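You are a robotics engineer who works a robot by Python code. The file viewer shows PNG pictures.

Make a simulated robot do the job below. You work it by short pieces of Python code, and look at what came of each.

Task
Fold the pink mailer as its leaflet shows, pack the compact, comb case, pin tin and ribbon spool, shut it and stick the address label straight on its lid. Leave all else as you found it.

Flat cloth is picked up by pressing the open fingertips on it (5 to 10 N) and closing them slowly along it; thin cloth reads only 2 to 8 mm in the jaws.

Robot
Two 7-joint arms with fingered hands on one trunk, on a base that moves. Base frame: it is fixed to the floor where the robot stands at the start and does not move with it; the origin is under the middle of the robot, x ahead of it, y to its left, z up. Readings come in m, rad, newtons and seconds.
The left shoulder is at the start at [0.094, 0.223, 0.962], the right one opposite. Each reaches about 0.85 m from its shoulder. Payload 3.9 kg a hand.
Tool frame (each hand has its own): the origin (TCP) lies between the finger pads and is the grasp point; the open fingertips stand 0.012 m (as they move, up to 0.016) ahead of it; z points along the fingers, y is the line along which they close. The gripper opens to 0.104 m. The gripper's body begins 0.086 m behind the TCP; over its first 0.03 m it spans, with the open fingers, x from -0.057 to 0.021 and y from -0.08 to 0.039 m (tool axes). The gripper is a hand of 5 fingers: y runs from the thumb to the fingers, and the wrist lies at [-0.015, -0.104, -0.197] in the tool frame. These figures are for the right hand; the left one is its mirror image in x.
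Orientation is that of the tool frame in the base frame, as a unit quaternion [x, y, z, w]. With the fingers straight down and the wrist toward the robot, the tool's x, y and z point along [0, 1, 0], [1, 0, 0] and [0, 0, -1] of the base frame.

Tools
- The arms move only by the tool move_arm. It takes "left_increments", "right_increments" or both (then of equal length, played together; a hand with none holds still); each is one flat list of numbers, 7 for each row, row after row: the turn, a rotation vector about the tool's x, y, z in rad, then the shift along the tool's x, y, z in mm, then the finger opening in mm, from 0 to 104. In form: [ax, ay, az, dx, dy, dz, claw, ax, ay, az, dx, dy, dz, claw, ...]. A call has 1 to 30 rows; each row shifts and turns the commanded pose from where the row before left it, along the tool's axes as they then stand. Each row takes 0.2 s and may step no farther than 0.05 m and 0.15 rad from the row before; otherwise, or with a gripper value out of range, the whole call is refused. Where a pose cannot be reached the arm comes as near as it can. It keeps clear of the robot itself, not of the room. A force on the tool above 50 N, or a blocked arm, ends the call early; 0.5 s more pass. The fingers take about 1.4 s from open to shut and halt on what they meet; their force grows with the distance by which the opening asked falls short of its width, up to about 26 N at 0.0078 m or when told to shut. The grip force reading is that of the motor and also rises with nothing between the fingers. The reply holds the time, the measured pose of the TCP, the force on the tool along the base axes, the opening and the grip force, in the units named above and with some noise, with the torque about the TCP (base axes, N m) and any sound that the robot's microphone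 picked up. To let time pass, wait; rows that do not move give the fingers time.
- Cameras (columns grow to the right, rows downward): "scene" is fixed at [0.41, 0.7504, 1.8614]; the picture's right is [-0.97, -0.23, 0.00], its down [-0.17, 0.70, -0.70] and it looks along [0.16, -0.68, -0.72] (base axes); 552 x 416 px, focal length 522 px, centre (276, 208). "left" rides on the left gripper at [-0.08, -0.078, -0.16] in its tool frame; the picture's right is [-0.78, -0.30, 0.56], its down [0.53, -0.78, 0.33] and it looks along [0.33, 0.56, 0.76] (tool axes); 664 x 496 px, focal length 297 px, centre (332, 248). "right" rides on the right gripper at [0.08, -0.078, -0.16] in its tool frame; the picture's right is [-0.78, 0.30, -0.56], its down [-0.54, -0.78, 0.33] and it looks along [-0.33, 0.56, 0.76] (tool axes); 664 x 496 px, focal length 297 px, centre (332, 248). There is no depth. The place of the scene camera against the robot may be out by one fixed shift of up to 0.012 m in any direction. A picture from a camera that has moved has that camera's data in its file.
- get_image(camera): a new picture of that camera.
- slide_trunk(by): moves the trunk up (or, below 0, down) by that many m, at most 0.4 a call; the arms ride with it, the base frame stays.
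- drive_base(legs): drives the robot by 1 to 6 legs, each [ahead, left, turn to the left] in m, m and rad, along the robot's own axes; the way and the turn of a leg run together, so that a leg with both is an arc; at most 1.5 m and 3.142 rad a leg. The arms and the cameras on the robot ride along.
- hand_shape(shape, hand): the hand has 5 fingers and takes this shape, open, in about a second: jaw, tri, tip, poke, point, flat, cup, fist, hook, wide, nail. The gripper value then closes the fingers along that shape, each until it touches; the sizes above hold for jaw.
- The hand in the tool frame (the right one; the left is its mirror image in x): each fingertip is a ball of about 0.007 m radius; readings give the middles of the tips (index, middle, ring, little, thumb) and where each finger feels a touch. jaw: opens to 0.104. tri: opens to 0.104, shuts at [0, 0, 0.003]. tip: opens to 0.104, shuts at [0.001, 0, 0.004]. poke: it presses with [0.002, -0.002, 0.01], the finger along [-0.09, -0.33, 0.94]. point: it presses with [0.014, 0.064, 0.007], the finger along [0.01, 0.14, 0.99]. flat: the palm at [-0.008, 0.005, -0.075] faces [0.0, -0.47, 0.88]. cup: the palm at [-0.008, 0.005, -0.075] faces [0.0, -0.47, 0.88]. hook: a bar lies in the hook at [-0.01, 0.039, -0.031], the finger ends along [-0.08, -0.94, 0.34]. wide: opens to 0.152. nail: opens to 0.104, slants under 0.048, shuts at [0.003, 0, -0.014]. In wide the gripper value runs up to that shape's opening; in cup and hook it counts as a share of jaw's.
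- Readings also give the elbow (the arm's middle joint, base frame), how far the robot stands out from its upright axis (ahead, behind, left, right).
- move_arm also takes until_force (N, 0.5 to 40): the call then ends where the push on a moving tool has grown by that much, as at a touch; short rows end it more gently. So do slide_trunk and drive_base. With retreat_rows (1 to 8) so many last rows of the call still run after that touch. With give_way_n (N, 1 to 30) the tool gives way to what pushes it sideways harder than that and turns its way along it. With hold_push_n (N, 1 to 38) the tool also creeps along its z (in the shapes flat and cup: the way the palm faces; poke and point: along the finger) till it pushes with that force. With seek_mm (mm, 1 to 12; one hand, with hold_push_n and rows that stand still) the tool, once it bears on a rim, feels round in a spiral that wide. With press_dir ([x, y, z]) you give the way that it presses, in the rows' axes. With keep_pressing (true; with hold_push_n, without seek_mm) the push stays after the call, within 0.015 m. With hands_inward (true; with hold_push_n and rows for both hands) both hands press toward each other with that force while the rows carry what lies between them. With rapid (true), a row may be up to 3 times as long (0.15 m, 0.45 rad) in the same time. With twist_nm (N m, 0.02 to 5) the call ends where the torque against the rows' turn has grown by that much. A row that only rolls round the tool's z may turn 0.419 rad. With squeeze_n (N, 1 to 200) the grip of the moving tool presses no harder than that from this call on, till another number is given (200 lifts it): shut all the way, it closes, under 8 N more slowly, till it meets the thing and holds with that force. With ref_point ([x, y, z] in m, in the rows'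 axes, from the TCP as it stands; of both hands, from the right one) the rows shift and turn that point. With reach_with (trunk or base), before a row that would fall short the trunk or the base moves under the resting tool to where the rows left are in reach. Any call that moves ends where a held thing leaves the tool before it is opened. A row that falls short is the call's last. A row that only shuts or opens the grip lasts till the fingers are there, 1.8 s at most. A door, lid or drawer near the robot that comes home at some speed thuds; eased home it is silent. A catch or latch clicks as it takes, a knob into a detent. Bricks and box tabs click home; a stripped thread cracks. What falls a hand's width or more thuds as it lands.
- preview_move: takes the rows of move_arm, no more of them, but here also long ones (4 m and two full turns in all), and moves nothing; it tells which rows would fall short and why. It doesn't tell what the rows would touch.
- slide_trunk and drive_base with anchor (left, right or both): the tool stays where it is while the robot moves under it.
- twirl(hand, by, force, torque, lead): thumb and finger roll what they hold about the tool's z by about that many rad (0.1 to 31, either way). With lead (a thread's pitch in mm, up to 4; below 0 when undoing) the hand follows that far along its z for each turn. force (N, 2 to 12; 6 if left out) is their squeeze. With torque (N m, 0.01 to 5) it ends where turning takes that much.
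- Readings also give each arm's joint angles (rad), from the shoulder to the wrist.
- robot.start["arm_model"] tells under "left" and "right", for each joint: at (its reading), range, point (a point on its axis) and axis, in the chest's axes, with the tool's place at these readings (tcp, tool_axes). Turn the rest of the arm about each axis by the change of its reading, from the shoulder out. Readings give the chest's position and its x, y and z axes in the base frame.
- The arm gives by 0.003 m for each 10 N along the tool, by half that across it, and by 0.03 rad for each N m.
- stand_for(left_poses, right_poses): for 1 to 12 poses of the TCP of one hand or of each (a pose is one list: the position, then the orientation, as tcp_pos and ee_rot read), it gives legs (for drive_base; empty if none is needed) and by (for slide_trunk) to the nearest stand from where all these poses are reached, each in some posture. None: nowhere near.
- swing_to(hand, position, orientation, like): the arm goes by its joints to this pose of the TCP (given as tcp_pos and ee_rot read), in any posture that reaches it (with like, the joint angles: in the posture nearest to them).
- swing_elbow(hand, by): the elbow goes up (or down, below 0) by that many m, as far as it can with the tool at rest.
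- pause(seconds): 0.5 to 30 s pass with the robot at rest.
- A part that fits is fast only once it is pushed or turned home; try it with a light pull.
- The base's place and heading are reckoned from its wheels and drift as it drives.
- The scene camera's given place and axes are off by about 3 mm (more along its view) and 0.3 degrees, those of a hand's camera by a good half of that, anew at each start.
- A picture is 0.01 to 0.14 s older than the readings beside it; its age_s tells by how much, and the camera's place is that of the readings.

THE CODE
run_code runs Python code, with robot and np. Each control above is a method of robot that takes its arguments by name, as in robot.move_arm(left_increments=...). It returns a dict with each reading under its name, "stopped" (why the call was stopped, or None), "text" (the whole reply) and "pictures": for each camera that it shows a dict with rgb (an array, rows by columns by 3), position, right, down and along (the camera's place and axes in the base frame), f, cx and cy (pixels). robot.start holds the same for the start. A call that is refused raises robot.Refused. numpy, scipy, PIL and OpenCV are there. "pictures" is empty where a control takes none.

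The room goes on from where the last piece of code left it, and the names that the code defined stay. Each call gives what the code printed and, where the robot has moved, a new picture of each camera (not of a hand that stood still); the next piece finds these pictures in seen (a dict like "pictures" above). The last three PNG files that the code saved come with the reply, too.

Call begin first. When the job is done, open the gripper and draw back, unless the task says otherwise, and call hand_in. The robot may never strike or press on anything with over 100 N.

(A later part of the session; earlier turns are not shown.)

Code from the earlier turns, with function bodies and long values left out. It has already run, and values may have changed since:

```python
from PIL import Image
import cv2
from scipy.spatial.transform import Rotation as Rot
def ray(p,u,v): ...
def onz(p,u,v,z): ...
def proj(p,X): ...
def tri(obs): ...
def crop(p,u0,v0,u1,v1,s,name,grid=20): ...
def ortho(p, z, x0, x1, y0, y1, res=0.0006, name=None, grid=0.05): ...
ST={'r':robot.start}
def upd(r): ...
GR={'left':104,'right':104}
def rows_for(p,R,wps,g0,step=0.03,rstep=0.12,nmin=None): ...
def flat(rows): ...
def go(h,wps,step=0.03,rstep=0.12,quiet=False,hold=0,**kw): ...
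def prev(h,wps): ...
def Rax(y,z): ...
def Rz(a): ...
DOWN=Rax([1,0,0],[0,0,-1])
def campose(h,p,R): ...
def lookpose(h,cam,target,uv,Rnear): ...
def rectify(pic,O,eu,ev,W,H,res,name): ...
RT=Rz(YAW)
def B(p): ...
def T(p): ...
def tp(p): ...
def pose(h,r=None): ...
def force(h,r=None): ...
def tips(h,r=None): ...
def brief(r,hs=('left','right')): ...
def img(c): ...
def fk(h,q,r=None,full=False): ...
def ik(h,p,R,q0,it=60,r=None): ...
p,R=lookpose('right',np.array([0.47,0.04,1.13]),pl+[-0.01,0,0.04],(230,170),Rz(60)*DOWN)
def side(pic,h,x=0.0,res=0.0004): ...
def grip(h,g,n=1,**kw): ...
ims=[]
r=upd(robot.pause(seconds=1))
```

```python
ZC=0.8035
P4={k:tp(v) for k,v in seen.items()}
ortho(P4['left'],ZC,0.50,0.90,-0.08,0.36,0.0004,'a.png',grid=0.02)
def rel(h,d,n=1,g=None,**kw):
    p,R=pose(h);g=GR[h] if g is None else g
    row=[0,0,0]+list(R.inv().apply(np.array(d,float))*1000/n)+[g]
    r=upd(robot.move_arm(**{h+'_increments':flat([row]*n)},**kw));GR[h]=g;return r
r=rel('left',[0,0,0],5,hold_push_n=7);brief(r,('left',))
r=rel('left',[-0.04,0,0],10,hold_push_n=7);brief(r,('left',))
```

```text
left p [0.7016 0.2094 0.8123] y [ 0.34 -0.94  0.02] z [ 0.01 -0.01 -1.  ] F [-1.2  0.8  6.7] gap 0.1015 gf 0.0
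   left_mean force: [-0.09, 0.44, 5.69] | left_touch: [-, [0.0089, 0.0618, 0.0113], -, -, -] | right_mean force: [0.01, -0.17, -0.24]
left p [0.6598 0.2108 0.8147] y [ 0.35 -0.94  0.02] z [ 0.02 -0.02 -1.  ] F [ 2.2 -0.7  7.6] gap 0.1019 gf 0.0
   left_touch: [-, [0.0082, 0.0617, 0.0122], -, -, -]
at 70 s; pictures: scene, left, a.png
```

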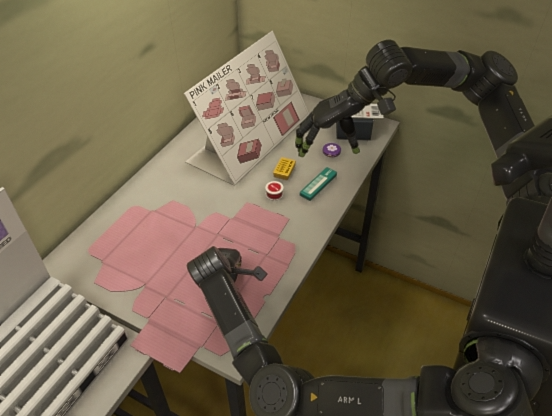

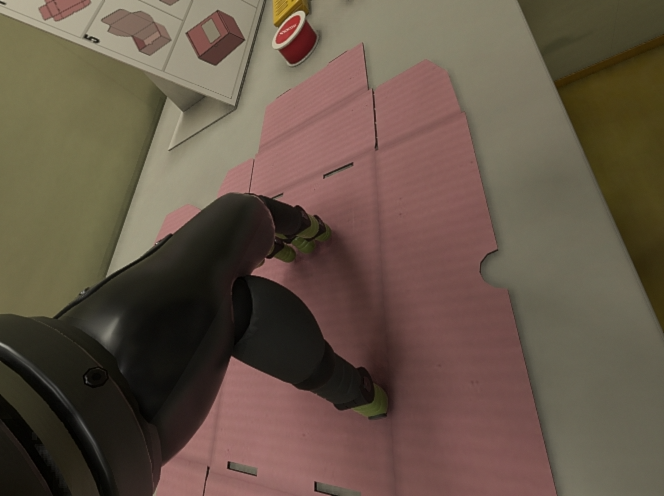

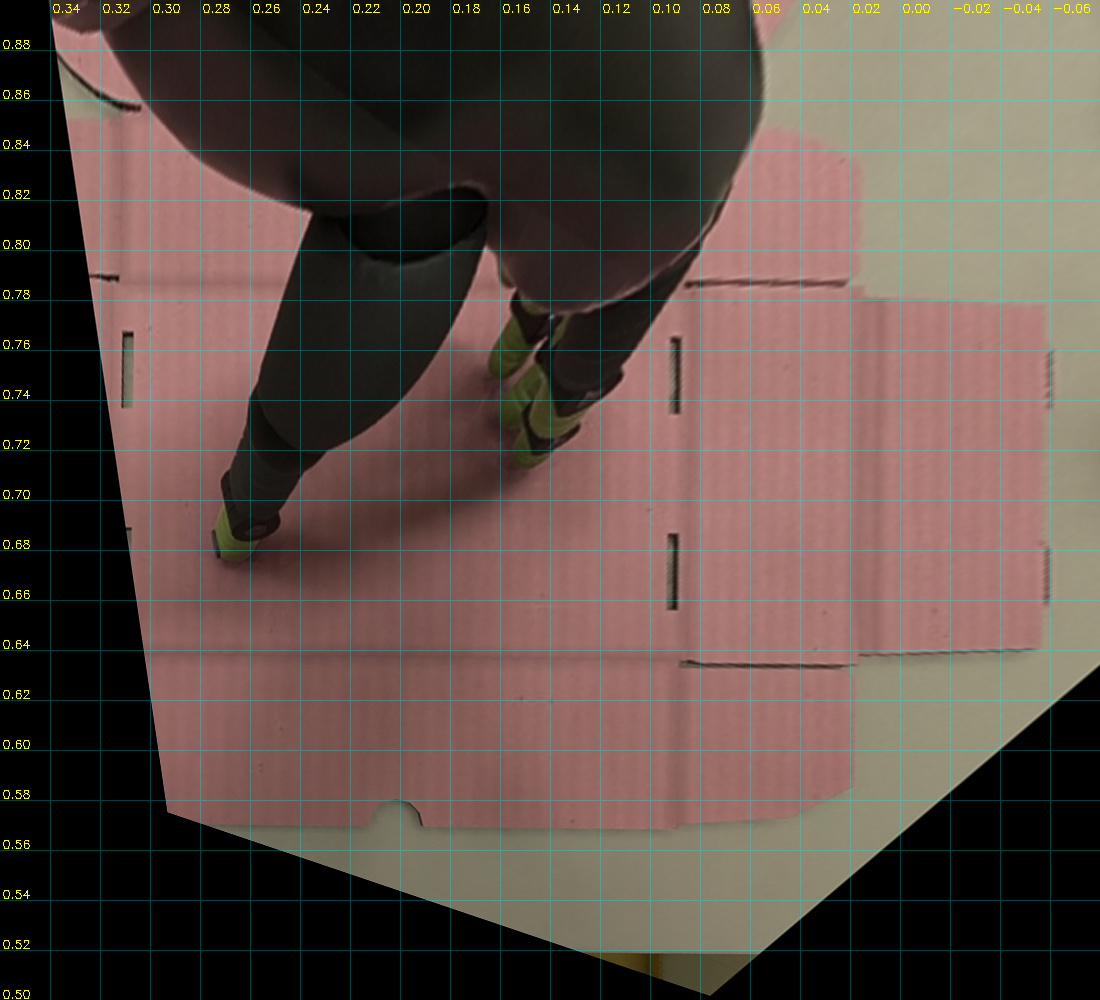

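```python
r=rel('left',[0,0,0.05],2)
r=upd(robot.hand_shape(shape='flat',hand='left'));print(r['left_fingertips'])
R=Rz(-25)*DOWN
ft=np.array([0.0096,0.0994,-0.0137])
p=np.array([0.74,0.20,0.84])-R.apply(ft)
r=go('left',[(p,R)])
r=go('left',[(p+[0,0,-0.02],R)])
r=rel('left',[0,0,-0.02],10,until_force=5);brief(r,('left',));print(tips('left'))
A=img('scene')
r=rel('left',[0,0,0],5,hold_push_n=8,press_dir=[0,0,1]);brief(r,('left',));print(tips('left'))
r=rel('left',[-0.03,0,0],10,hold_push_n=8,press_dir=[0,0,1]);brief(r,('left',));print(tips('left'))
ortho(img('scene'),ZC,0.45,1.1,-0.15,0.55,0.0006,'a.png');ortho(img('right'),ZC,0.45,1.1,-0.15,0.55,0.0006,'b.png');
```

```text
[[-0.0105, 0.0938, -0.0207], [0.0108, 0.1032, -0.0171], [0.0314, 0.0936, -0.0191], [0.054, 0.074, -0.0331], [-0.0486, 0.0507, -0.0436]]
left p [0.6485 0.2361 0.8259] y [ 0.91 -0.42  0.  ] z [ 0. -0. -1.] F [0.6 0.1 0.6] gap 0.0 gf 0.0
left p [0.6442 0.2317 0.8072] y [ 0.9  -0.43 -0.01] z [-0.01 -0.   -1.  ] F [ 0.3 -0.   0.6] gap 0.0 gf 0.0
left p [0.6436 0.2316 0.7886] y [ 0.9  -0.43 -0.  ] z [-0.   -0.01 -1.  ] F [-0.2 -0.4  1.9] gap 0.0 gf 0.2
   left_touch: [-, [0.0111, 0.107, -0.0135], -, -, -]
[[0.7241 0.1823 0.8093]
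 [0.7454 0.1963 0.8084]
 [0.7449 0.2195 0.811 ]
 [0.7327 0.2509 0.821 ]
 [0.6782 0.1703 0.8354]]
left p [0.6448 0.2321 0.7852] y [ 0.91 -0.42  0.02] z [ 0.01 -0.01 -1.  ] F [-0.7  0.7  4. ] gap 0.0 gf 0.0
   left_mean force: [-0.74, 0.89, 4.21] | left_touch: [-, [0.0098, 0.1076, -0.0166], -, -, -] | right_mean force: [0.06, 0.12, 0.15]
[[0.7274 0.181  0.8121]
 [0.7473 0.1963 0.8089]
 [0.7462 0.2204 0.8114]
 [0.7352 0.2513 0.8193]
 [0.6789 0.1711 0.833 ]]
left p [0.6165 0.231  0.7844] y [ 0.91 -0.42  0.03] z [ 0.03 -0.02 -1.  ] F [3.9 0.3 8.4] gap 0.096 gf 0.2
   left_touch: [-, [0.0096, 0.107, -0.016], -, -, -]
[[0.6975 0.1805 0.812 ]
 [0.7175 0.1962 0.8088]
 [0.7175 0.2197 0.8122]
 [0.7057 0.25   0.8199]
 [0.6499 0.1704 0.8331]]
at 81 s; pictures: scene, left, a.png, b.png
```

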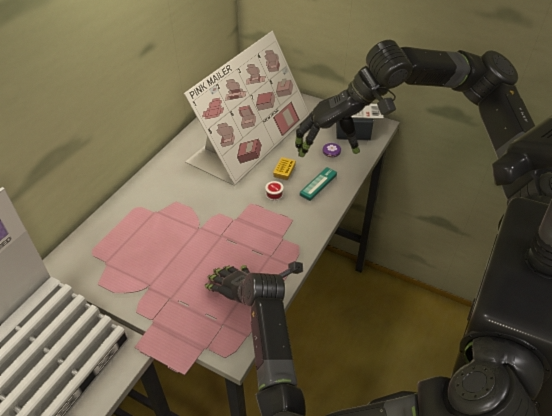

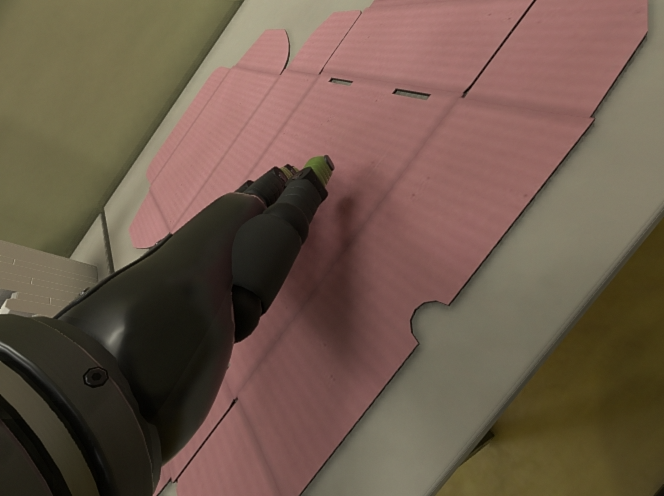

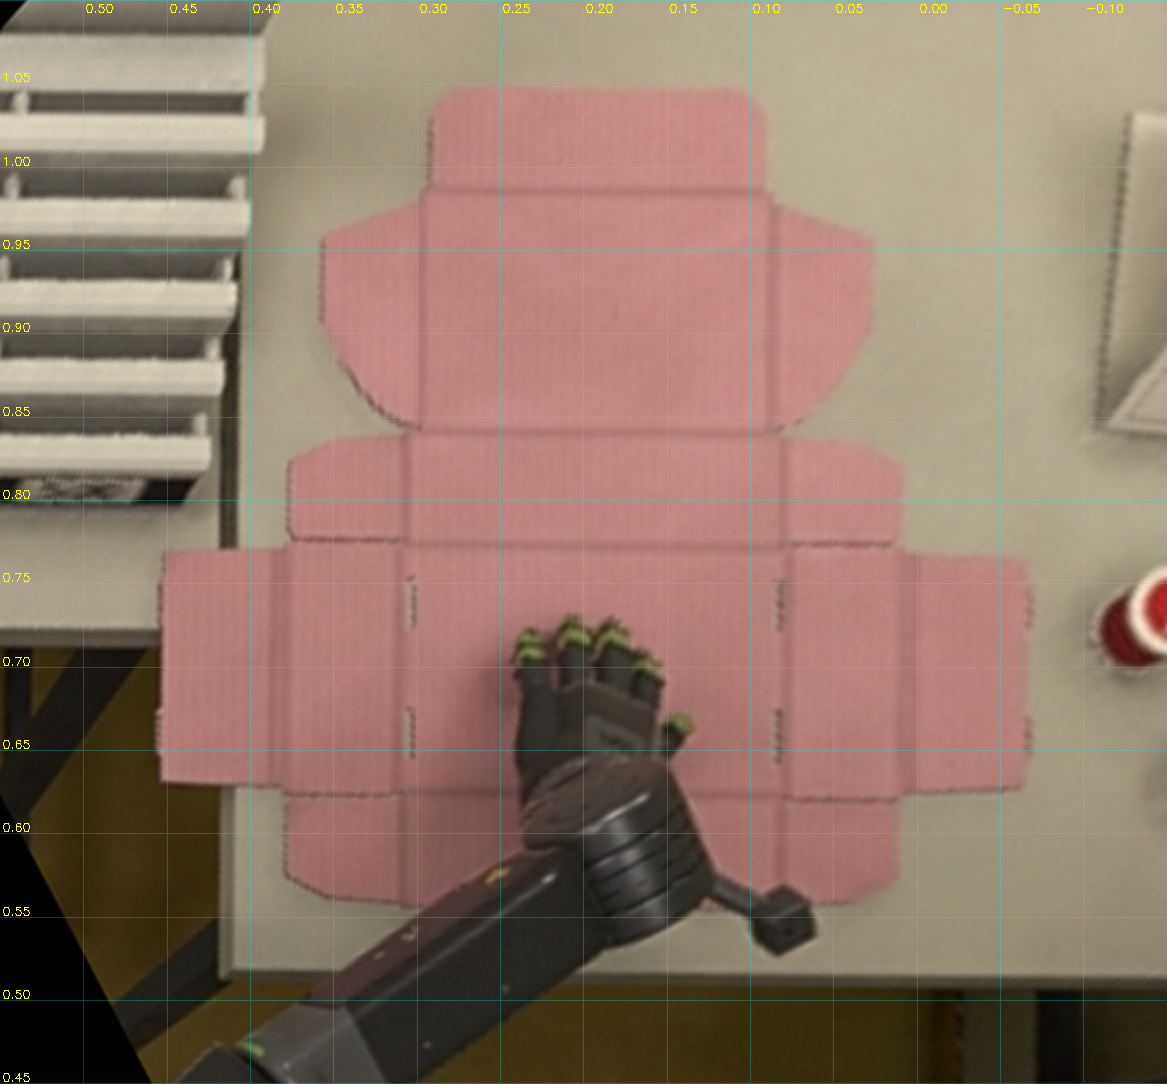

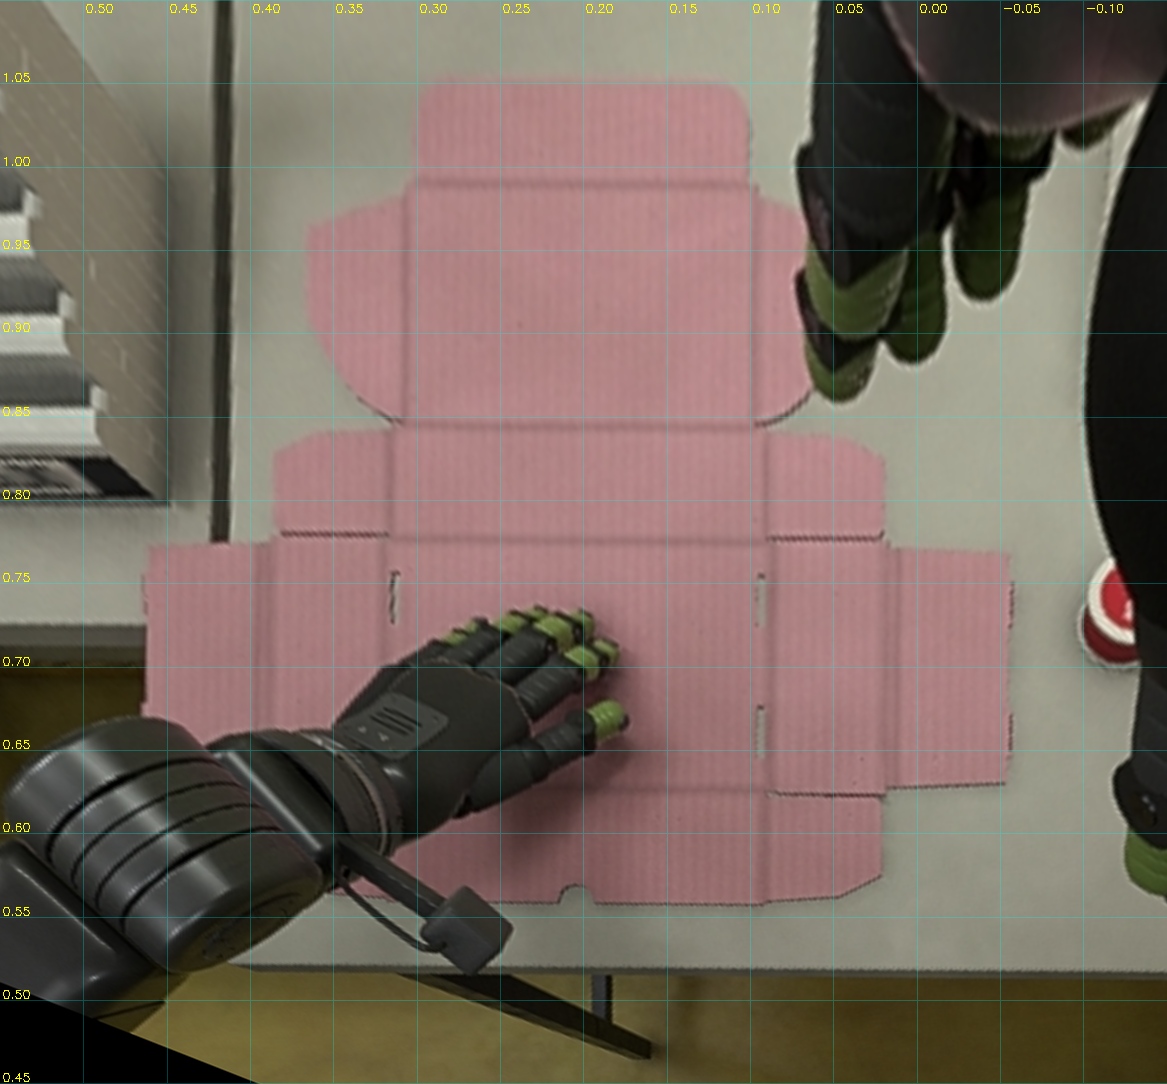

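```python
def pinkmask(im):
    im=im.astype(int);return ((im[...,0]-im[...,1])>22)&((im[...,0]-im[...,2])>15)&(im[...,1]>60)
def frontedge():
    o=ortho(img('right'),ZC,0.40,0.70,0.10,0.16,0.0005,grid=0);m=pinkmask(o)
    return 0.70-0.0005*np.median([np.nonzero(m[:,c])[0].max() for c in range(m.shape[1])])
print(frontedge())
r=rel('left',[0,0,0],5,hold_push_n=16,press_dir=[0,0,1]);brief(r,('left',))
for k in range(2):
    r=rel('left',[-0.02,0,0],6,hold_push_n=16,press_dir=[0,0,1]);brief(r,('left',));print(tips('left')[1],frontedge())
```

```text
0.5585
left p [0.6185 0.2297 0.7813] y [ 0.9  -0.42  0.05] z [ 0.04 -0.03 -1.  ] F [ 1.3  0.9 13.5] gap 0.096 gf 0.2
   left_mean force: [2.05, 0.47, 11.71] | left_touch: [-, [0.011, 0.1077, -0.0155], -, -, -] | right_mean force: [0.18, -0.04, -0.29]
left p [0.6    0.229  0.7783] y [ 0.9  -0.42  0.06] z [ 0.05 -0.03 -1.  ] F [ 5.5  0.6 15.7] gap 0.0 gf 0.1
   left_touch: [-, [0.0108, 0.1086, -0.0174], [0.0334, 0.0969, -0.018], -, -]
[0.7012 0.1931 0.8059] 0.5509999999999999
left p [0.5801 0.2305 0.7805] y [ 0.91 -0.42  0.06] z [ 0.06 -0.03 -1.  ] F [ 4.8  0.1 15.5] gap 0.0961 gf 0.1
   left_touch: [-, [0.0113, 0.1055, -0.016], -, -, -]
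[0.6807 0.1964 0.807 ] 0.5429999999999999
at 86 s; pictures: scene, left
```

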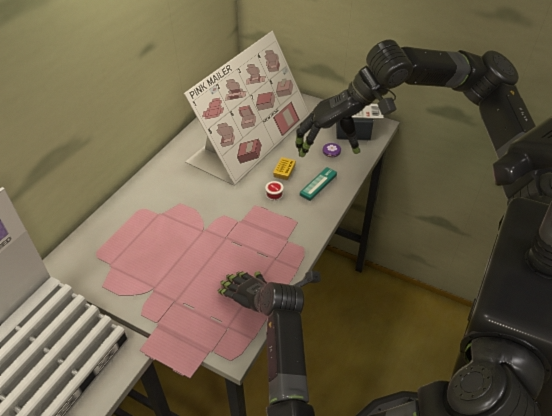

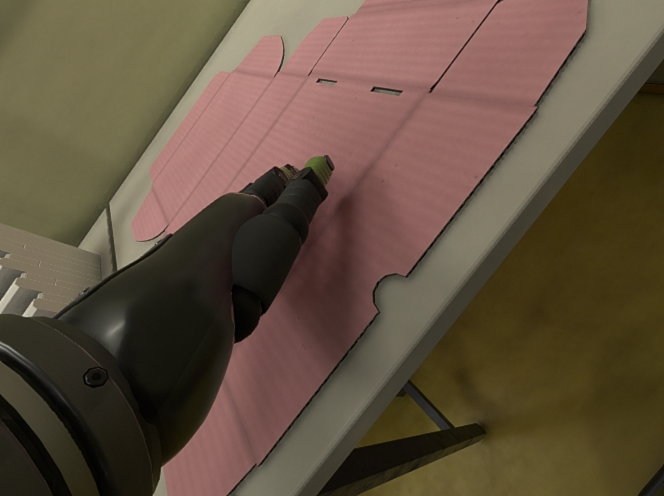

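```python
def Ry(a): return Rot.from_euler('y',a,degrees=True)
def Rx(a): return Rot.from_euler('x',a,degrees=True)
r=rel('left',[0,0,0.03],2)
R=Rz(-15)*Ry(-20)*DOWN
ft=np.array([0.0096,0.103,-0.017])
p=np.array([0.745,0.20,0.825])-R.apply(ft)
r=go('left',[(p,R)]);print(tips('left'))
r=rel('left',[0,0,-0.025],12,until_force=4);brief(r,('left',));print(tips('left'))
pd=list(R.inv().apply([0,0,-1]))
r=rel('left',[0,0,0],5,hold_push_n=6,press_dir=pd);brief(r,('left',))
for k in range(2):
    r=rel('left',[-0.02,0,0],6,hold_push_n=6,press_dir=pd);brief(r,('left',));print(tips('left')[1],frontedge())
```

```text
left p [0.6522 0.2161 0.767 ] y [ 0.91 -0.25  0.32] z [ 0.31 -0.08 -0.95] F [1.9 0.1 0.8] gap 0.0961 gf 0.1
[[0.7295 0.1816 0.8213]
 [0.7464 0.2012 0.8188]
 [0.741  0.2238 0.8178]
 [0.7248 0.253  0.8263]
 [0.6795 0.1654 0.829 ]]
left p [0.6538 0.2174 0.7533] y [ 0.91 -0.25  0.34] z [ 0.33 -0.08 -0.94] F [0.3 0.6 1.3] gap 0.0961 gf 0.1
   left_touch: [-, [0.01, 0.1049, -0.0152], -, -, -] | stopped in row 10 (left hand): the force on the tool changed by as much as was asked; the commanded pose now lies on the row's line, as far along as the tool got
  STOPPED: stopped in row 10 (left hand): the force on the tool changed by as much as was asked; the commanded pose now lies on the row's line, as far along as the tool got
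[[0.73   0.1837 0.8096]
 [0.7467 0.2028 0.8081]
 [0.7429 0.2279 0.8097]
 [0.7249 0.255  0.814 ]
 [0.6799 0.1673 0.8162]]
left p [0.6538 0.2156 0.7543] y [ 0.91 -0.25  0.34] z [ 0.33 -0.09 -0.94] F [-1.3  0.3  6.3] gap 0.0 gf 0.1
   left_mean force: [-0.8, 0.72, 4.11] | left_touch: [[-0.0107, 0.0946, -0.0174], [0.0106, 0.1042, -0.0135], -, -, -] | right_mean force: [-0.22, 0.12, 0.12]
left p [0.6334 0.2156 0.7512] y [ 0.91 -0.25  0.34] z [ 0.33 -0.09 -0.94] F [ 1.3 -0.3  5.1] gap 0.096 gf 0.1
   left_touch: [[-0.012, 0.0934, -0.0198], [0.011, 0.1052, -0.0167], [0.0335, 0.0964, -0.0204], -, -]
[0.727  0.2003 0.8072] 0.5479999999999999
left p [0.6133 0.216  0.7527] y [ 0.91 -0.25  0.34] z [ 0.33 -0.09 -0.94] F [ 2.  -0.2  3.1] gap 0.0002 gf 0.1
   left_touch: [[-0.0122, 0.0944, -0.0198], [0.0107, 0.1038, -0.0158], [0.0312, 0.0963, -0.0191], -, -]
[0.7057 0.2019 0.8087] 0.5419999999999999
at 95 s; pictures: scene, left
```

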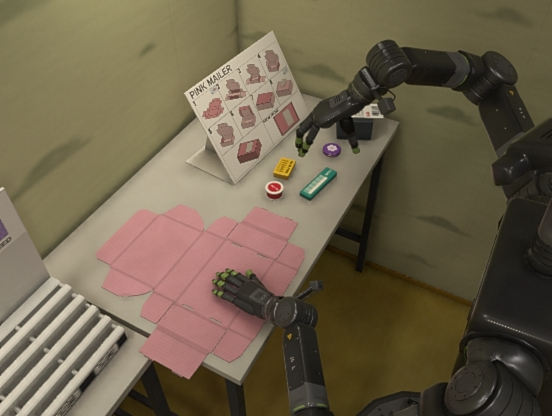

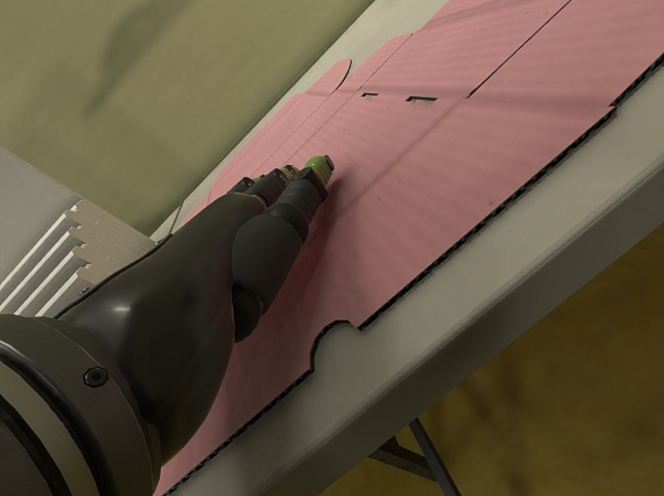

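```python
r=rel('left',[0,0,0.06],3)
r=go('left',[([0.60,0.36,0.93],Rz(-10)*DOWN)])
# ---- box model
HA,HB=0.074,0.115
def mir(poly,s): return [(a,b*s) for a,b in poly]
PAN={}
def add(n,par,h0,ax,poly): PAN[n]=dict(par=par,h0=np.array(list(h0)+[0.]),ax=np.array(list(ax)+[0.]),poly=np.array([(a,b,0.) for a,b in poly]))
add('base',None,(0,0),(1,0),[(-HA,-HB),(HA,-HB),(HA,HB),(-HA,HB)])
add('front','base',(-HA,0),(0,1),[(-HA,-.1125),(-HA,.1125),(-.143,.1125),(-.143,-.1125)])
add('back','base',(HA,0),(0,-1),[(HA,-.1125),(HA,.1125),(.142,.1125),(.142,-.1125)])
add('lid','back',(.142,0),(0,-1),[(.142,-.105),(.142,.105),(.286,.105),(.286,-.105)])
add('tuck','lid',(.286,0),(0,-1),[(.286,-.101),(.286,.101),(.33,.1),(.344,.093),(.349,.08),(.349,-.08),(.344,-.093),(.33,-.1)])
for s,n in((1,'L'),(-1,'R')):
    add('fe'+n,'front',(0,s*.1125),(s,0),mir([(-.076,.1125),(-.076,.1815),(-.125,.1815),(-.138,.158),(-.141,.1125)],s))
    add('be'+n,'back',(0,s*.1125),(s,0),mir([(.076,.1125),(.076,.1815),(.125,.1815),(.138,.158),(.141,.1125)],s))
    add('out'+n,'base',(0,s*HB),(s,0),mir([(-HA,HB),(HA,HB),(HA,.1855),(-HA,.1855)],s))
    add('rid'+n,'out'+n,(0,s*.1855),(s,0),mir([(-.071,.1855),(.071,.1855),(.071,.193),(-.071,.193)],s))
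    add('in'+n,'rid'+n,(0,s*.193),(s,0),mir([(-.071,.193),(.071,.193),(.069,.258),(-.069,.258)],s))
    add('fl'+n,'lid',(0,s*.105),(s,0),mir([(.144,.105),(.28,.105),(.26,.164),(.203,.164),(.17,.143),(.152,.124)],s))
BOX=dict(u=0.686,v=0.2,yaw=0.,z=0.802)
def tf(n,b):
    P=PAN[n]
    if P['par'] is None:
        R=Rz(b['yaw']).as_matrix();t=np.array([b['u'],b['v'],b['z']])
        if b.get('tilt'):
            Rt=Ry(b['tilt']).as_matrix();h=np.array([HA,0,0]);t=t+R@(h-Rt@h);R=R@Rt
        return R,t
    R,t=tf(P['par'],b);Q=Rot.from_rotvec(P['ax']*np.radians(b.get(n,0))).as_matrix()
    return R@Q,t+R@(P['h0']-Q@P['h0'])
def wp(n,a,bb,off=0,b=None):
    R,t=tf(n,b or BOX);return R@np.array([a,bb,off])+t
def polys(b):
    o={}
    for n in PAN:
        R,t=tf(n,b);o[n]=PAN[n]['poly']@R.T+t
    return o
def overlay(pic,name=None,b=None,s=2,box=None,only=None):
    b=b or BOX;im=cv2.resize(pic['rgb'],None,fx=s,fy=s,interpolation=cv2.INTER_CUBIC)
    for n,X in polys(b).items():
        if only and n not in only: continue
        for i in range(len(X)):
            seg=np.linspace(X[i],X[(i+1)%len(X)],12);ok=(seg-pic['position'])@pic['along']>0.02
            uv=((proj(pic,seg[ok])+.5)*s-.5)
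            if len(uv)>1: cv2.polylines(im,[np.round(uv*4).astype(np.int32)],False,(0,255,255),1,cv2.LINE_AA,2)
    if box: im=im[box[1]*s:box[3]*s,box[0]*s:box[2]*s]
    if name: Image.fromarray(im).save(name)
    return im
# ---- hand model (right-hand tool coords, mm)
def handcaps(shape,g=0):
    mcp={'i':(8,24,-80),'m':(-11,26,-80),'r':(-28,22,-83),'l':(-44,16,-88)};tb=(8,-25,-98)
    C=[('palm',(-15,-55,-135),mcp['i'],17),('palm',(-25,-55,-135),mcp['l'],17),('palm',(-15,-55,-135),mcp['m'],17),('wrist',(-15,-60,-138),(-15,-104,-197),38),('wrist',(-45,-104,-197),(15,-104,-197),48),('cam',(80,-78,-160),(80,-85,-175),24),('cam',(20,-80,-165),(80,-80,-165),8)]
    def ch(n,pts,rs=(9.5,8,7)):
        for k in range(3): C.append((n+str(k),pts[k],pts[k+1],rs[k]))
    def curl(n,x): ch(n,[mcp[n],(x,26,-36),(x,0,-36),(x,-7,-53)])
    tr=(15,10,8)
    if shape in('point','poke','tip','nail','fist'): curl('m',-10);curl('r',-25);curl('l',-38)
    if shape=='point': ch('i',[mcp['i'],(12,57,-42),(14,66,-18),(14,66,-1)]);ch('t',[tb,(20,-12,-56),(20,18,-30),(19,33,-27)],tr)
    if shape=='poke': ch('i',[mcp['i'],(5,18,-36),(3,8,-14),(1,5,4)]);ch('t',[tb,(12,-40,-53),(12,-14,-27),(12,1,-39)],tr)
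    if shape in('jaw','tip'):
        y=g/2+7;f=g/104
        for n,x,dz in ([('i',6,0),('m',-11,0),('r',-28,-4),('l',-43,-16)] if shape=='jaw' else [('i',1,0)]):
            ch(n,[mcp[n],(x,24+34*f**.7,-36-5*f+dz/2),(x,14+46*f**.85,-13-2*f+dz),(x,y,4+dz)])
        ch('t',[tb,(3,-28-14*f**.6,-54),(1,-15-40*f**.9,-20),(0,-y,3)],tr)
    if shape=='flat':
        for n,t in (('i',(11,94,-20)),('m',(-10,101,-15)),('r',(-32,92,-18)),('l',(-55,70,-29))):
            a=np.array(mcp[n]);t=np.array(t);ch(n,[a,a+(t-a)*.5+[0,2,-3],a+(t-a)*.78+[0,1,-2],t])
        ch('t',[tb,(25,5,-75),(40,35,-55),(45,54,-45)],tr)
    return C
def handpts(h,p,R,shape,g=0,q=None):
    sx=np.array([1 if h=='right' else -1,1,1]);N=[];X=[];Rr_=[]
    for n,a,b,rad in handcaps(shape,g):
        a=np.array(a)*sx/1000;b=np.array(b)*sx/1000;k=max(2,int(np.linalg.norm(a-b)/0.006))
        X.append(p+R.apply(np.linspace(a,b,k)));N+=[n]*k;Rr_+=[rad/1000]*k
    if q is not None:
        pts=fk(h,q,full=True)[2]
        for n,a,b,rad in (('fore',pts[3],pts[4],.055),('fore',pts[4],pts[5],.045),('upper',pts[2],pts[3],.055)):
            X.append(np.linspace(a,b,15));N+=[n]*15;Rr_+=[rad]*15
    return np.array(N),np.vstack(X),np.array(Rr_)
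def dpoly(X,n,b):
    R,t=tf(n,b);Y=(X-t)@R;P=PAN[n]['poly'][:,:2];y=Y[:,:2]
    E=np.roll(P,-1,0)-P;D=y[:,None]-P[None]
    tt=np.clip((D*E).sum(-1)/(E*E).sum(-1),0,1);d=np.linalg.norm(D-tt[...,None]*E,axis=-1).min(1)
    cr=E[None,:,0]*D[...,1]-E[None,:,1]*D[...,0];ins=(cr>=0).all(1)|(cr<=0).all(1)
    return np.hypot(np.where(ins,0,d),Y[:,2])-0.0013
OBST={'table':([0.517,-0.70,0.77],[1.15,0.413,0.8005]),'table2':([0.72,0.425,0.77],[1.2,1.5,0.8005]),'rack':([0.79,0.455,0.8],[1.15,1.0,0.93]),'sign':([1.0,0.46,0.8],[1.15,1.0,1.25]),
 'leaflet':([0.80,-0.56,0.8],[1.05,-0.10,1.08]),'spool':([0.69,-0.147,0.8],[0.745,-0.092,0.84]),'comb':([0.59,-0.29,0.8],[0.66,-0.135,0.825]),'tin':([0.70,-0.27,0.8],[0.77,-0.18,0.83])}
def clear(hp,b=None,lim=0.012,other=None):
    N,X,rad=hp;b=b or BOX;out=[]
    def rep(n,d):
        for grp in sorted(set(N[d<lim])): out.append((n,grp,int(round(d[N==grp].min()*1000))))
    for n in PAN: rep(n,dpoly(X,n,b)-rad)
    for n,(lo,hi) in OBST.items(): rep(n,np.linalg.norm(np.maximum(0,np.maximum(np.array(lo)-X,X-np.array(hi))),axis=1)-rad)
    if other is not None: rep('OTHER',(np.linalg.norm(X[:,None]-other[1][None],axis=-1)-other[2][None]).min(1)-rad-0.01)
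    return ' '.join('%s/%s:%d'%o for o in out)
def curhand(h):
    p,R=pose(h);return handpts(h,p,R,ST['r'][h+'_shape'],ST['r'][h+'_finger_gap']*1000,ST['r'][h+'_joint angles'])
overlay(img('right'),'a.png');overlay(img('left'),'b.png');overlay(img('scene'),'c.png',s=4,box=(70,180,340,400));
```

```text
left p [0.5971 0.3608 0.9317] y [ 0.98 -0.18 -0.  ] z [-0.01 -0.01 -1.  ] F [ 0.1  0.3 -0.2] gap 0.0962 gf 0.1
at 98 s; pictures: scene, left, a.png, b.png, c.png
```

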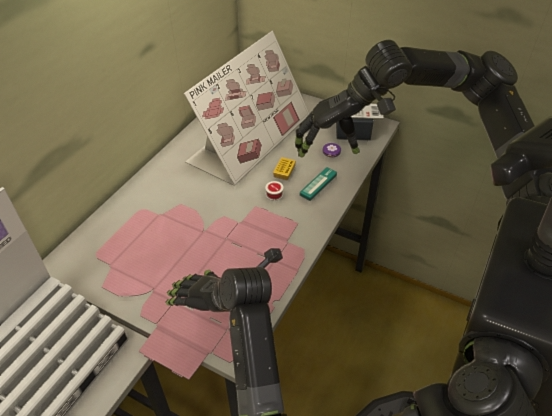

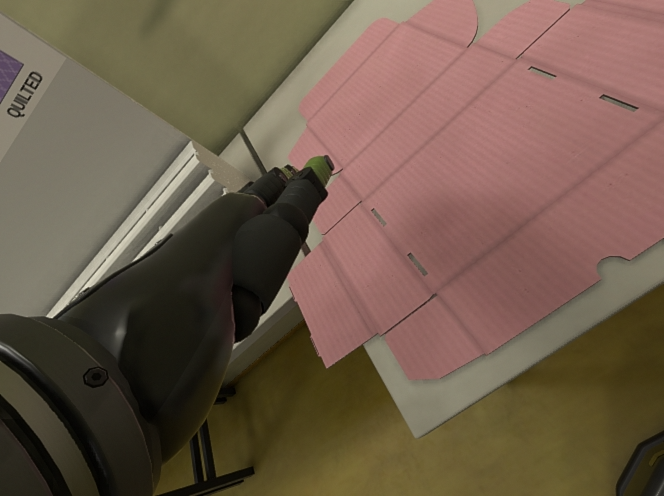

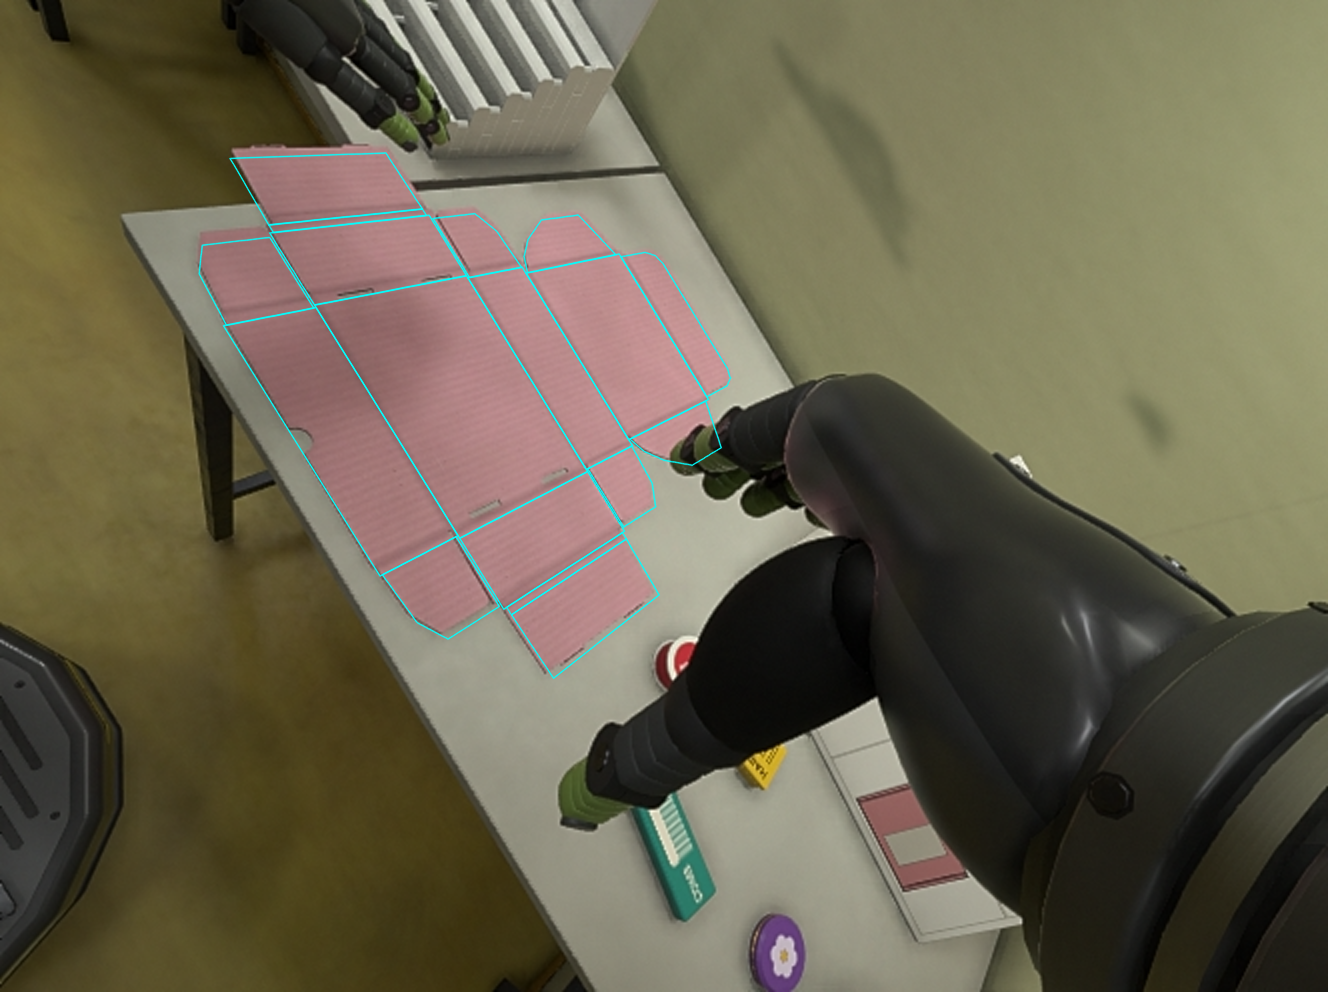

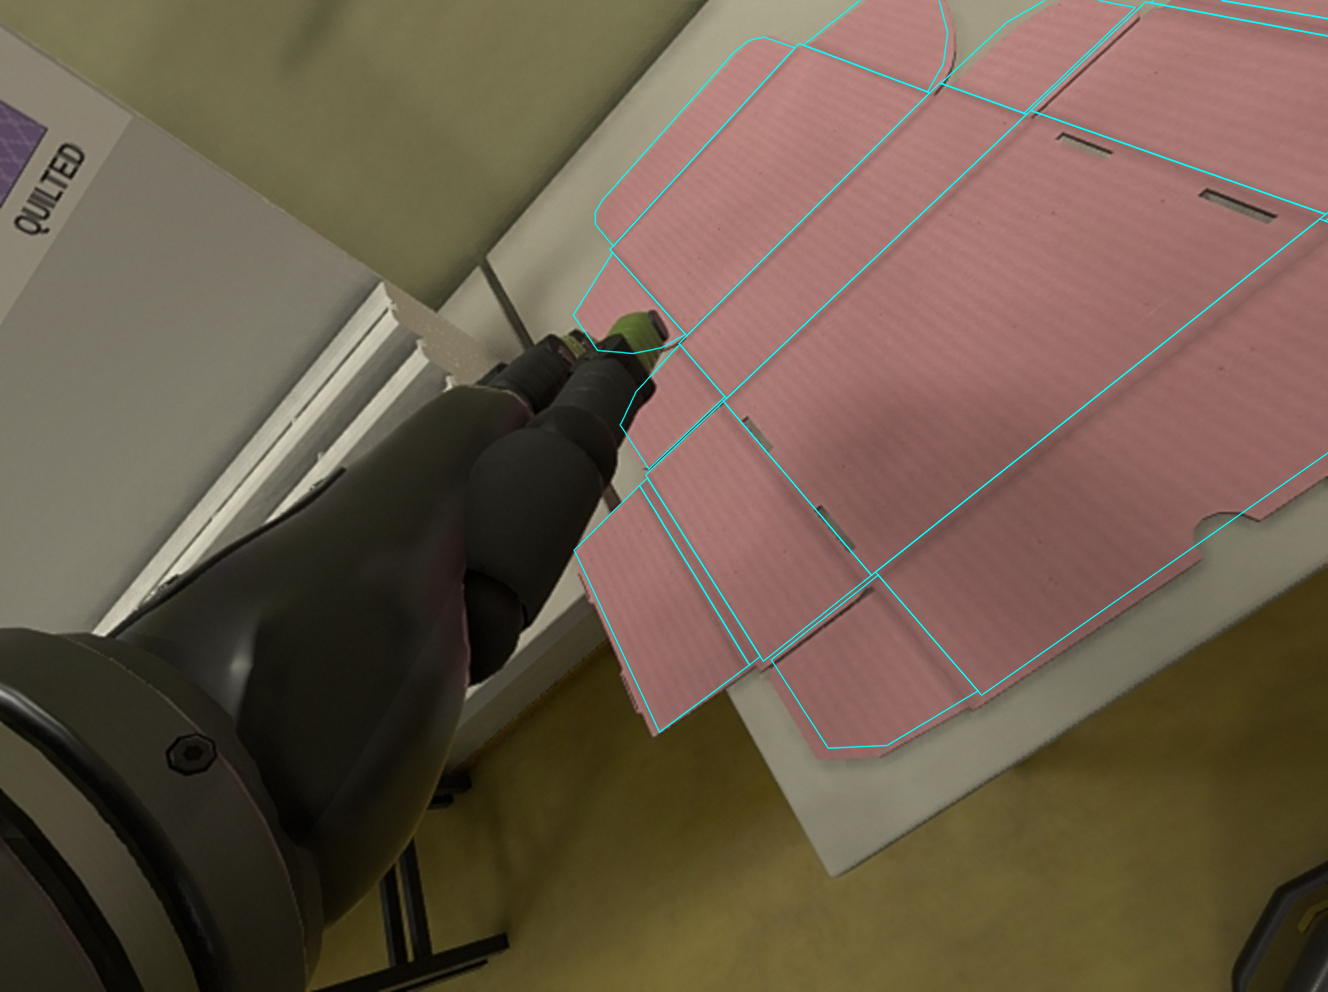

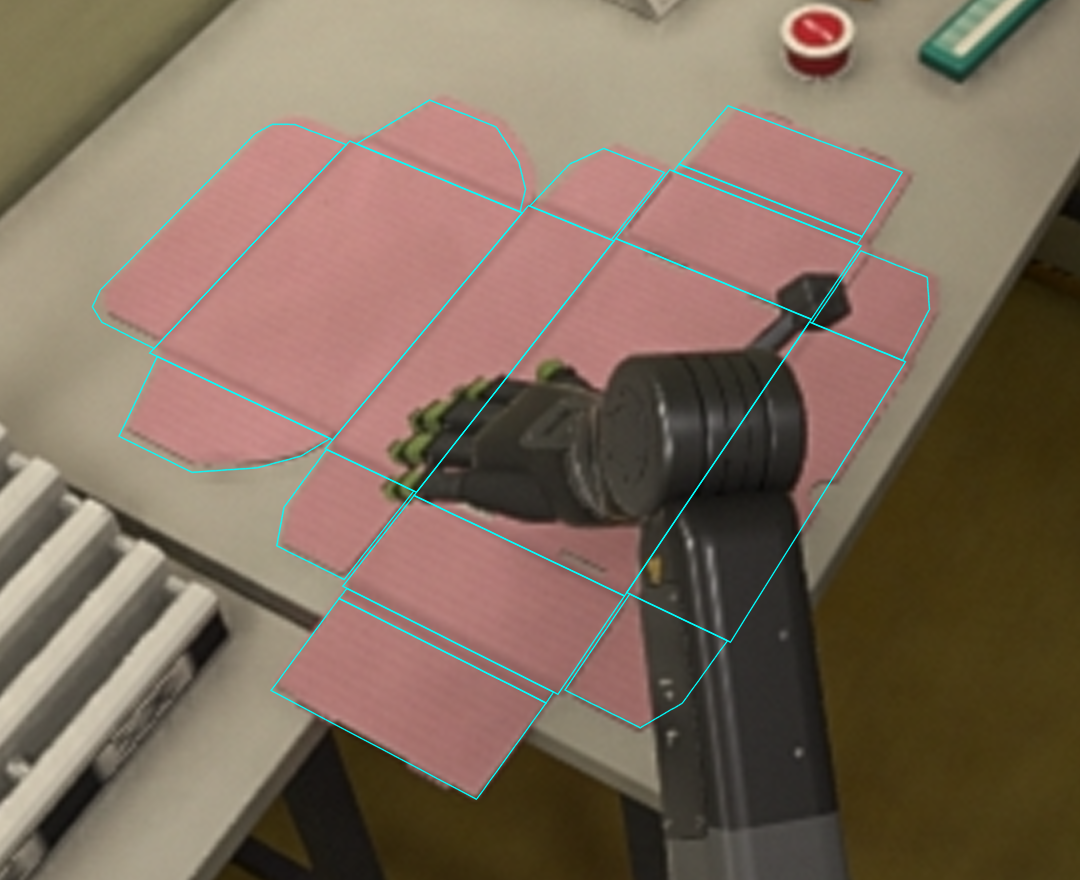

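```python
def mx(h,v): return np.array(v,float)*([1,1,1] if h=='right' else [-1,1,1])
REF={'point':[0.014,0.066,-0.001],'poke':[0.001,0.005,0.004],'flat':[-0.010,0.101,-0.015]}
def tcp_for(h,pt,R,ref=None):
    ref=mx(h,REF[ST['r'][h+'_shape']]) if ref is None else np.array(ref)
    return np.array(pt,float)-R.apply(ref)
def gt(h,wps,ref=None,**kw):
    R=pose(h)[1];o=[]
    for w in wps:
        R=w[1] if w[1] is not None else R
        o.append((tcp_for(h,w[0],R,ref),R)+tuple(w[2:]))
    return go(h,o,**kw)
def shape(h,s):
    r=upd(robot.hand_shape(shape=s,hand=h));GR[h]=104 if s in('jaw','tip','nail','tri','flat','wide','hook','cup') else 0;return r
def go2(wl,wr,step=0.03,rstep=0.12,**kw):
    ns=[];st={h:pose(h) for h in('left','right')};cur=dict(st)
    for a,b in zip(wl,wr):
        n=1
        for h,w in(('left',a),('right',b)):
            p,R=cur[h];p1=p if w[0] is None else np.array(w[0]);R1=R if w[1] is None else w[1]
            n=max(n,int(np.ceil(np.linalg.norm(p1-p)/step)),int(np.ceil((R.inv()*R1).magnitude()/rstep)));cur[h]=(p1,R1)
        ns.append(n)
    A=rows_for(*st['left'],wl,GR['left'],nmin=ns);Bq=rows_for(*st['right'],wr,GR['right'],nmin=ns)
    for i in range(0,len(A),30):
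        r=upd(robot.move_arm(left_increments=flat(A[i:i+30]),right_increments=flat(Bq[i:i+30]),**kw))
        if r['stopped']: break
    GR['left']=A[-1][6];GR['right']=Bq[-1][6]
    brief(r);return r
def check(h,wps,b=None,other=None,lim=0.012,shp=None,g=None,verbose=True):
    q=ST['r'][h+'_joint angles']
    for i,w in enumerate(wps):
        q,e=ik(h,np.array(w[0]),w[1],q,it=150)
        bb=b[i] if isinstance(b,list) else b
        hp=handpts(h,np.array(w[0]),w[1],shp or ST['r'][h+'_shape'],GR[h] if g is None else g,q)
        print(i,'err %.4f'%e,q.round(2),clear(hp,bb,lim,other))
    return hp
shape('left','point');shape('right','point')
print(GR,ST['r']['left_fingertips'][0],ST['r']['right_fingertips'][0])
BOX.update(u=0.684,v=0.2025)
RL=Rz(-10)*Ry(-8)*DOWN;RR=Rz(10)*Ry(-8)*DOWN
pL=wp('base',0.154,0.153);pR=wp('base',0.154,-0.153)
wl=[(tcp_for('left',pL+[0,0,0.03],RL),RL)];wr=[(tcp_for('right',pR+[0,0,0.03],RR),RR)]
check('left',wl);check('right',wr);prev('left',wl);prev('right',wr);
```

```text
{'left': 0, 'right': 0} [-0.0139, 0.0629, 0.0007] [0.0145, 0.0683, -0.0016]
0 err 0.0002 [ 1.09  0.35 -0.83  0.96  0.66 -0.89  0.27] 
0 err 0.1156 [-1.13  2.55  0.65  1.51  0.83 -0.3   1.48] 
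every row is in reach
left fingertips at the last pose, as now bent (base frame): [[0.9, 0.136, 0.83], [0.84, 0.19, 0.876], [0.843, 0.205, 0.882], [0.847, 0.216, 0.886], [0.867, 0.148, 0.852]]
right hand would fall short: row 1 (row 1: joint 1, 2 at its end (1 is at the shoulder); short by 0.127 m and 0.122 rad; another posture of the arm reaches the last pose; with reach_with the robot looks for a place from which the rows are in reach)
right fingertips at the last pose, as now bent (base frame): [[0.826, -0.16, 0.833], [0.743, -0.178, 0.874], [0.738, -0.192, 0.876], [0.736, -0.204, 0.881], [0.789, -0.152, 0.853]]
at 101 s; pictures: scene, right, left
```

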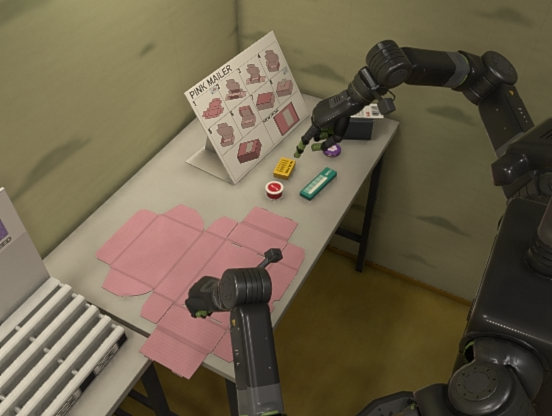

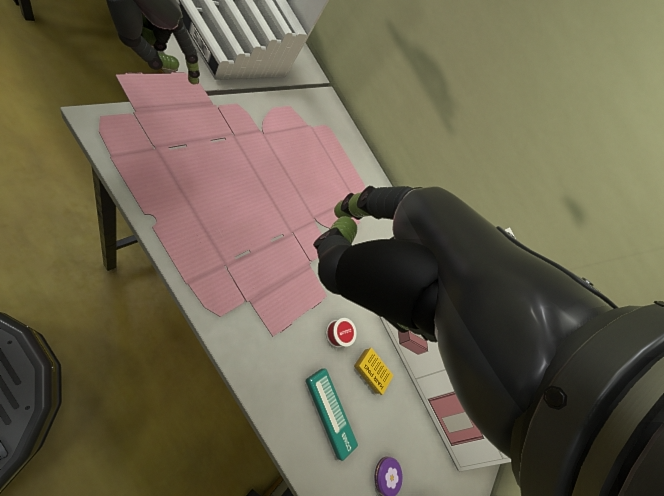

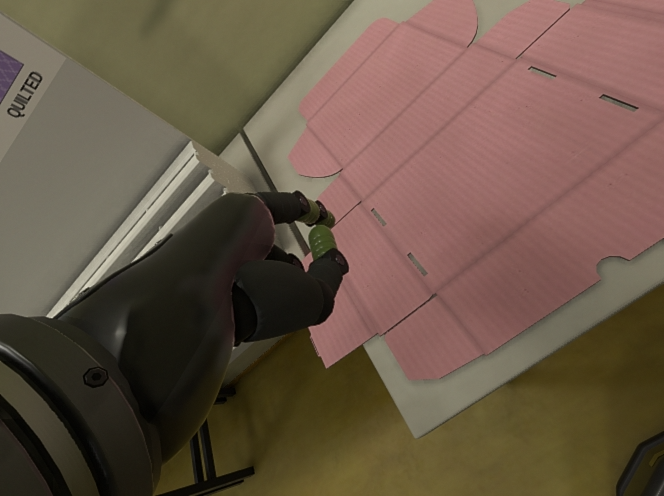

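```python
ql=np.array(ST['r']['left_joint angles']);pl,Rl=fk('left',ql)
import itertools
for sg in itertools.product([1,-1],repeat=4):
    q=ql*[1,1,sg[0],1,sg[1],sg[2],sg[3]];p,R=fk('right',q)
    M=np.diag([1,-1,1]);Rm=M@Rl.as_matrix()@np.diag([-1,1,1])
    e=np.linalg.norm(p-[pl[0],0.393-pl[1],pl[2]])+Rot.from_matrix(Rm.T@R.as_matrix()).magnitude()
    if e<0.3: print(sg,e,q,p)
```

```text
(1, 1, 1, 1) 0.020027817481955708 [ 1.011  0.639 -0.768  1.864  0.745 -1.552  0.654] [0.5942 0.0245 0.932 ]
at 101 s; pictures: none, as the robot has not moved
```

```python
def swing(h,p,R,like=None):
    kw={} if like is None else dict(like=[float(x) for x in like])
    r=upd(robot.swing_to(hand=h,position=[float(x) for x in B(p)],orientation=[float(x) for x in (RT*R).as_quat()],**kw));brief(r,(h,));print(r[h+'_joint angles']);return r
pt=np.array([0.52,0.0,1.10]);Rt=Rz(20)*DOWN
q,e=ik('right',pt,Rt,ql,it=200);print(q,e)
r=swing('right',pt,Rt,q)
prev('right',wr);
```

```text
[ 1.3029  0.7142 -0.562   2.      1.1738 -1.879   0.5669] 9.617350743758684e-05
right p [0.5191 0.0002 1.1007] y [ 0.94  0.34 -0.  ] z [-0. -0. -1.] F [0.1 0.1 0.1] gap 0.0 gf 0.0
[1.497, 0.873, -0.852, 2.009, 1.316, -1.674, 0.648]
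every row is in reach
right fingertips at the last pose, as now bent (base frame): [[0.823, -0.161, 0.831], [0.744, -0.179, 0.877], [0.739, -0.193, 0.883], [0.737, -0.205, 0.887], [0.788, -0.154, 0.853]]
at 106 s; pictures: scene, right
```

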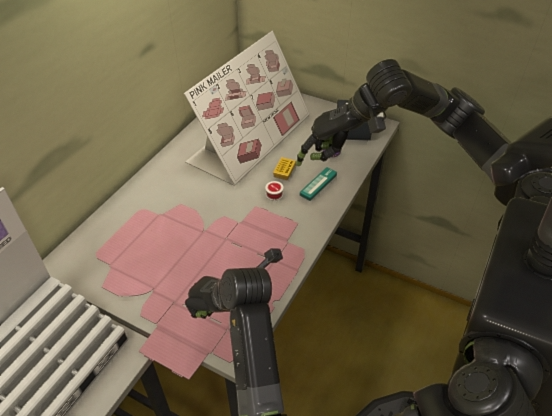

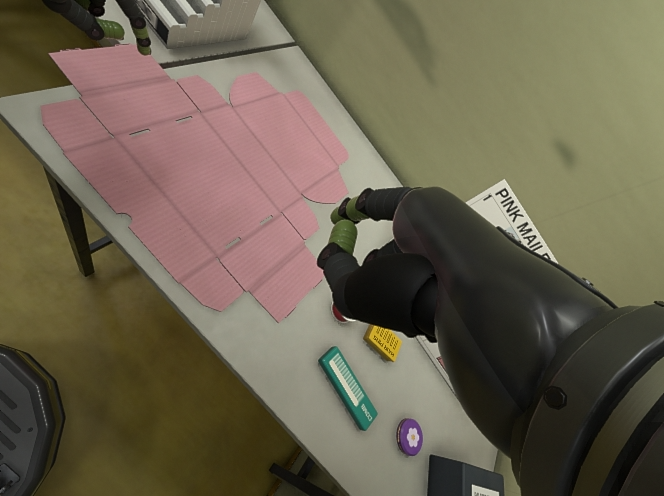

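```python
r=go2(wl,wr)
print(tips('left')[0],tips('right')[0])
for h in('left','right'):
    r=rel(h,[0,0,-0.015],2)
    r=rel(h,[0,0,-0.016],16,until_force=3);brief(r,(h,));print(tips(h)[0])
```

```text
left p [0.7817 0.3797 0.8208] y [ 0.98 -0.17  0.14] z [ 0.14 -0.02 -0.99] F [ 0.4 -0.4  0.1] gap 0.0 gf 0.0
right p [0.7799 0.0238 0.8223] y [0.97 0.18 0.14] z [ 0.14  0.02 -0.99] F [-1.2  0.6  0.4] gap 0.0 gf 0.1
[0.8408 0.3555 0.8289] [0.8378 0.049  0.8306]
left p [0.781  0.3801 0.7967] y [ 0.97 -0.17  0.14] z [ 0.14 -0.03 -0.99] F [ 0.5 -0.8  1.9] gap 0.0 gf 0.0
   left_touch: [[-0.014, 0.0613, 0.0051], -, -, -, -] | stopped in row 14 (left hand): the force on the tool changed by as much as was asked; the commanded pose now lies on the row's line, as far along as the tool got
  STOPPED: stopped in row 14 (left hand): the force on the tool changed by as much as was asked; the commanded pose now lies on the row's line, as far along as the tool got
[0.84   0.3557 0.8052]
right p [0.7799 0.0217 0.7951] y [0.97 0.18 0.15] z [ 0.15  0.03 -0.99] F [-0.9  0.7  1.8] gap 0.0 gf 0.1
   left_touch: [[-0.0132, 0.0612, 0.0066], -, -, -, -] | right_touch: [[0.0139, 0.0626, 0.0051], -, -, -, -] | stopped in row 16 (right hand): the force on the tool changed by as much as was asked; the commanded pose now lies on the row's line, as far along as the tool got
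  STOPPED: stopped in row 16 (right hand): the force on the tool changed by as much as was asked; the commanded pose now lies on the row's line, as far along as the tool got
[0.8376 0.047  0.8042]
at 120 s; pictures: scene, right, left
```

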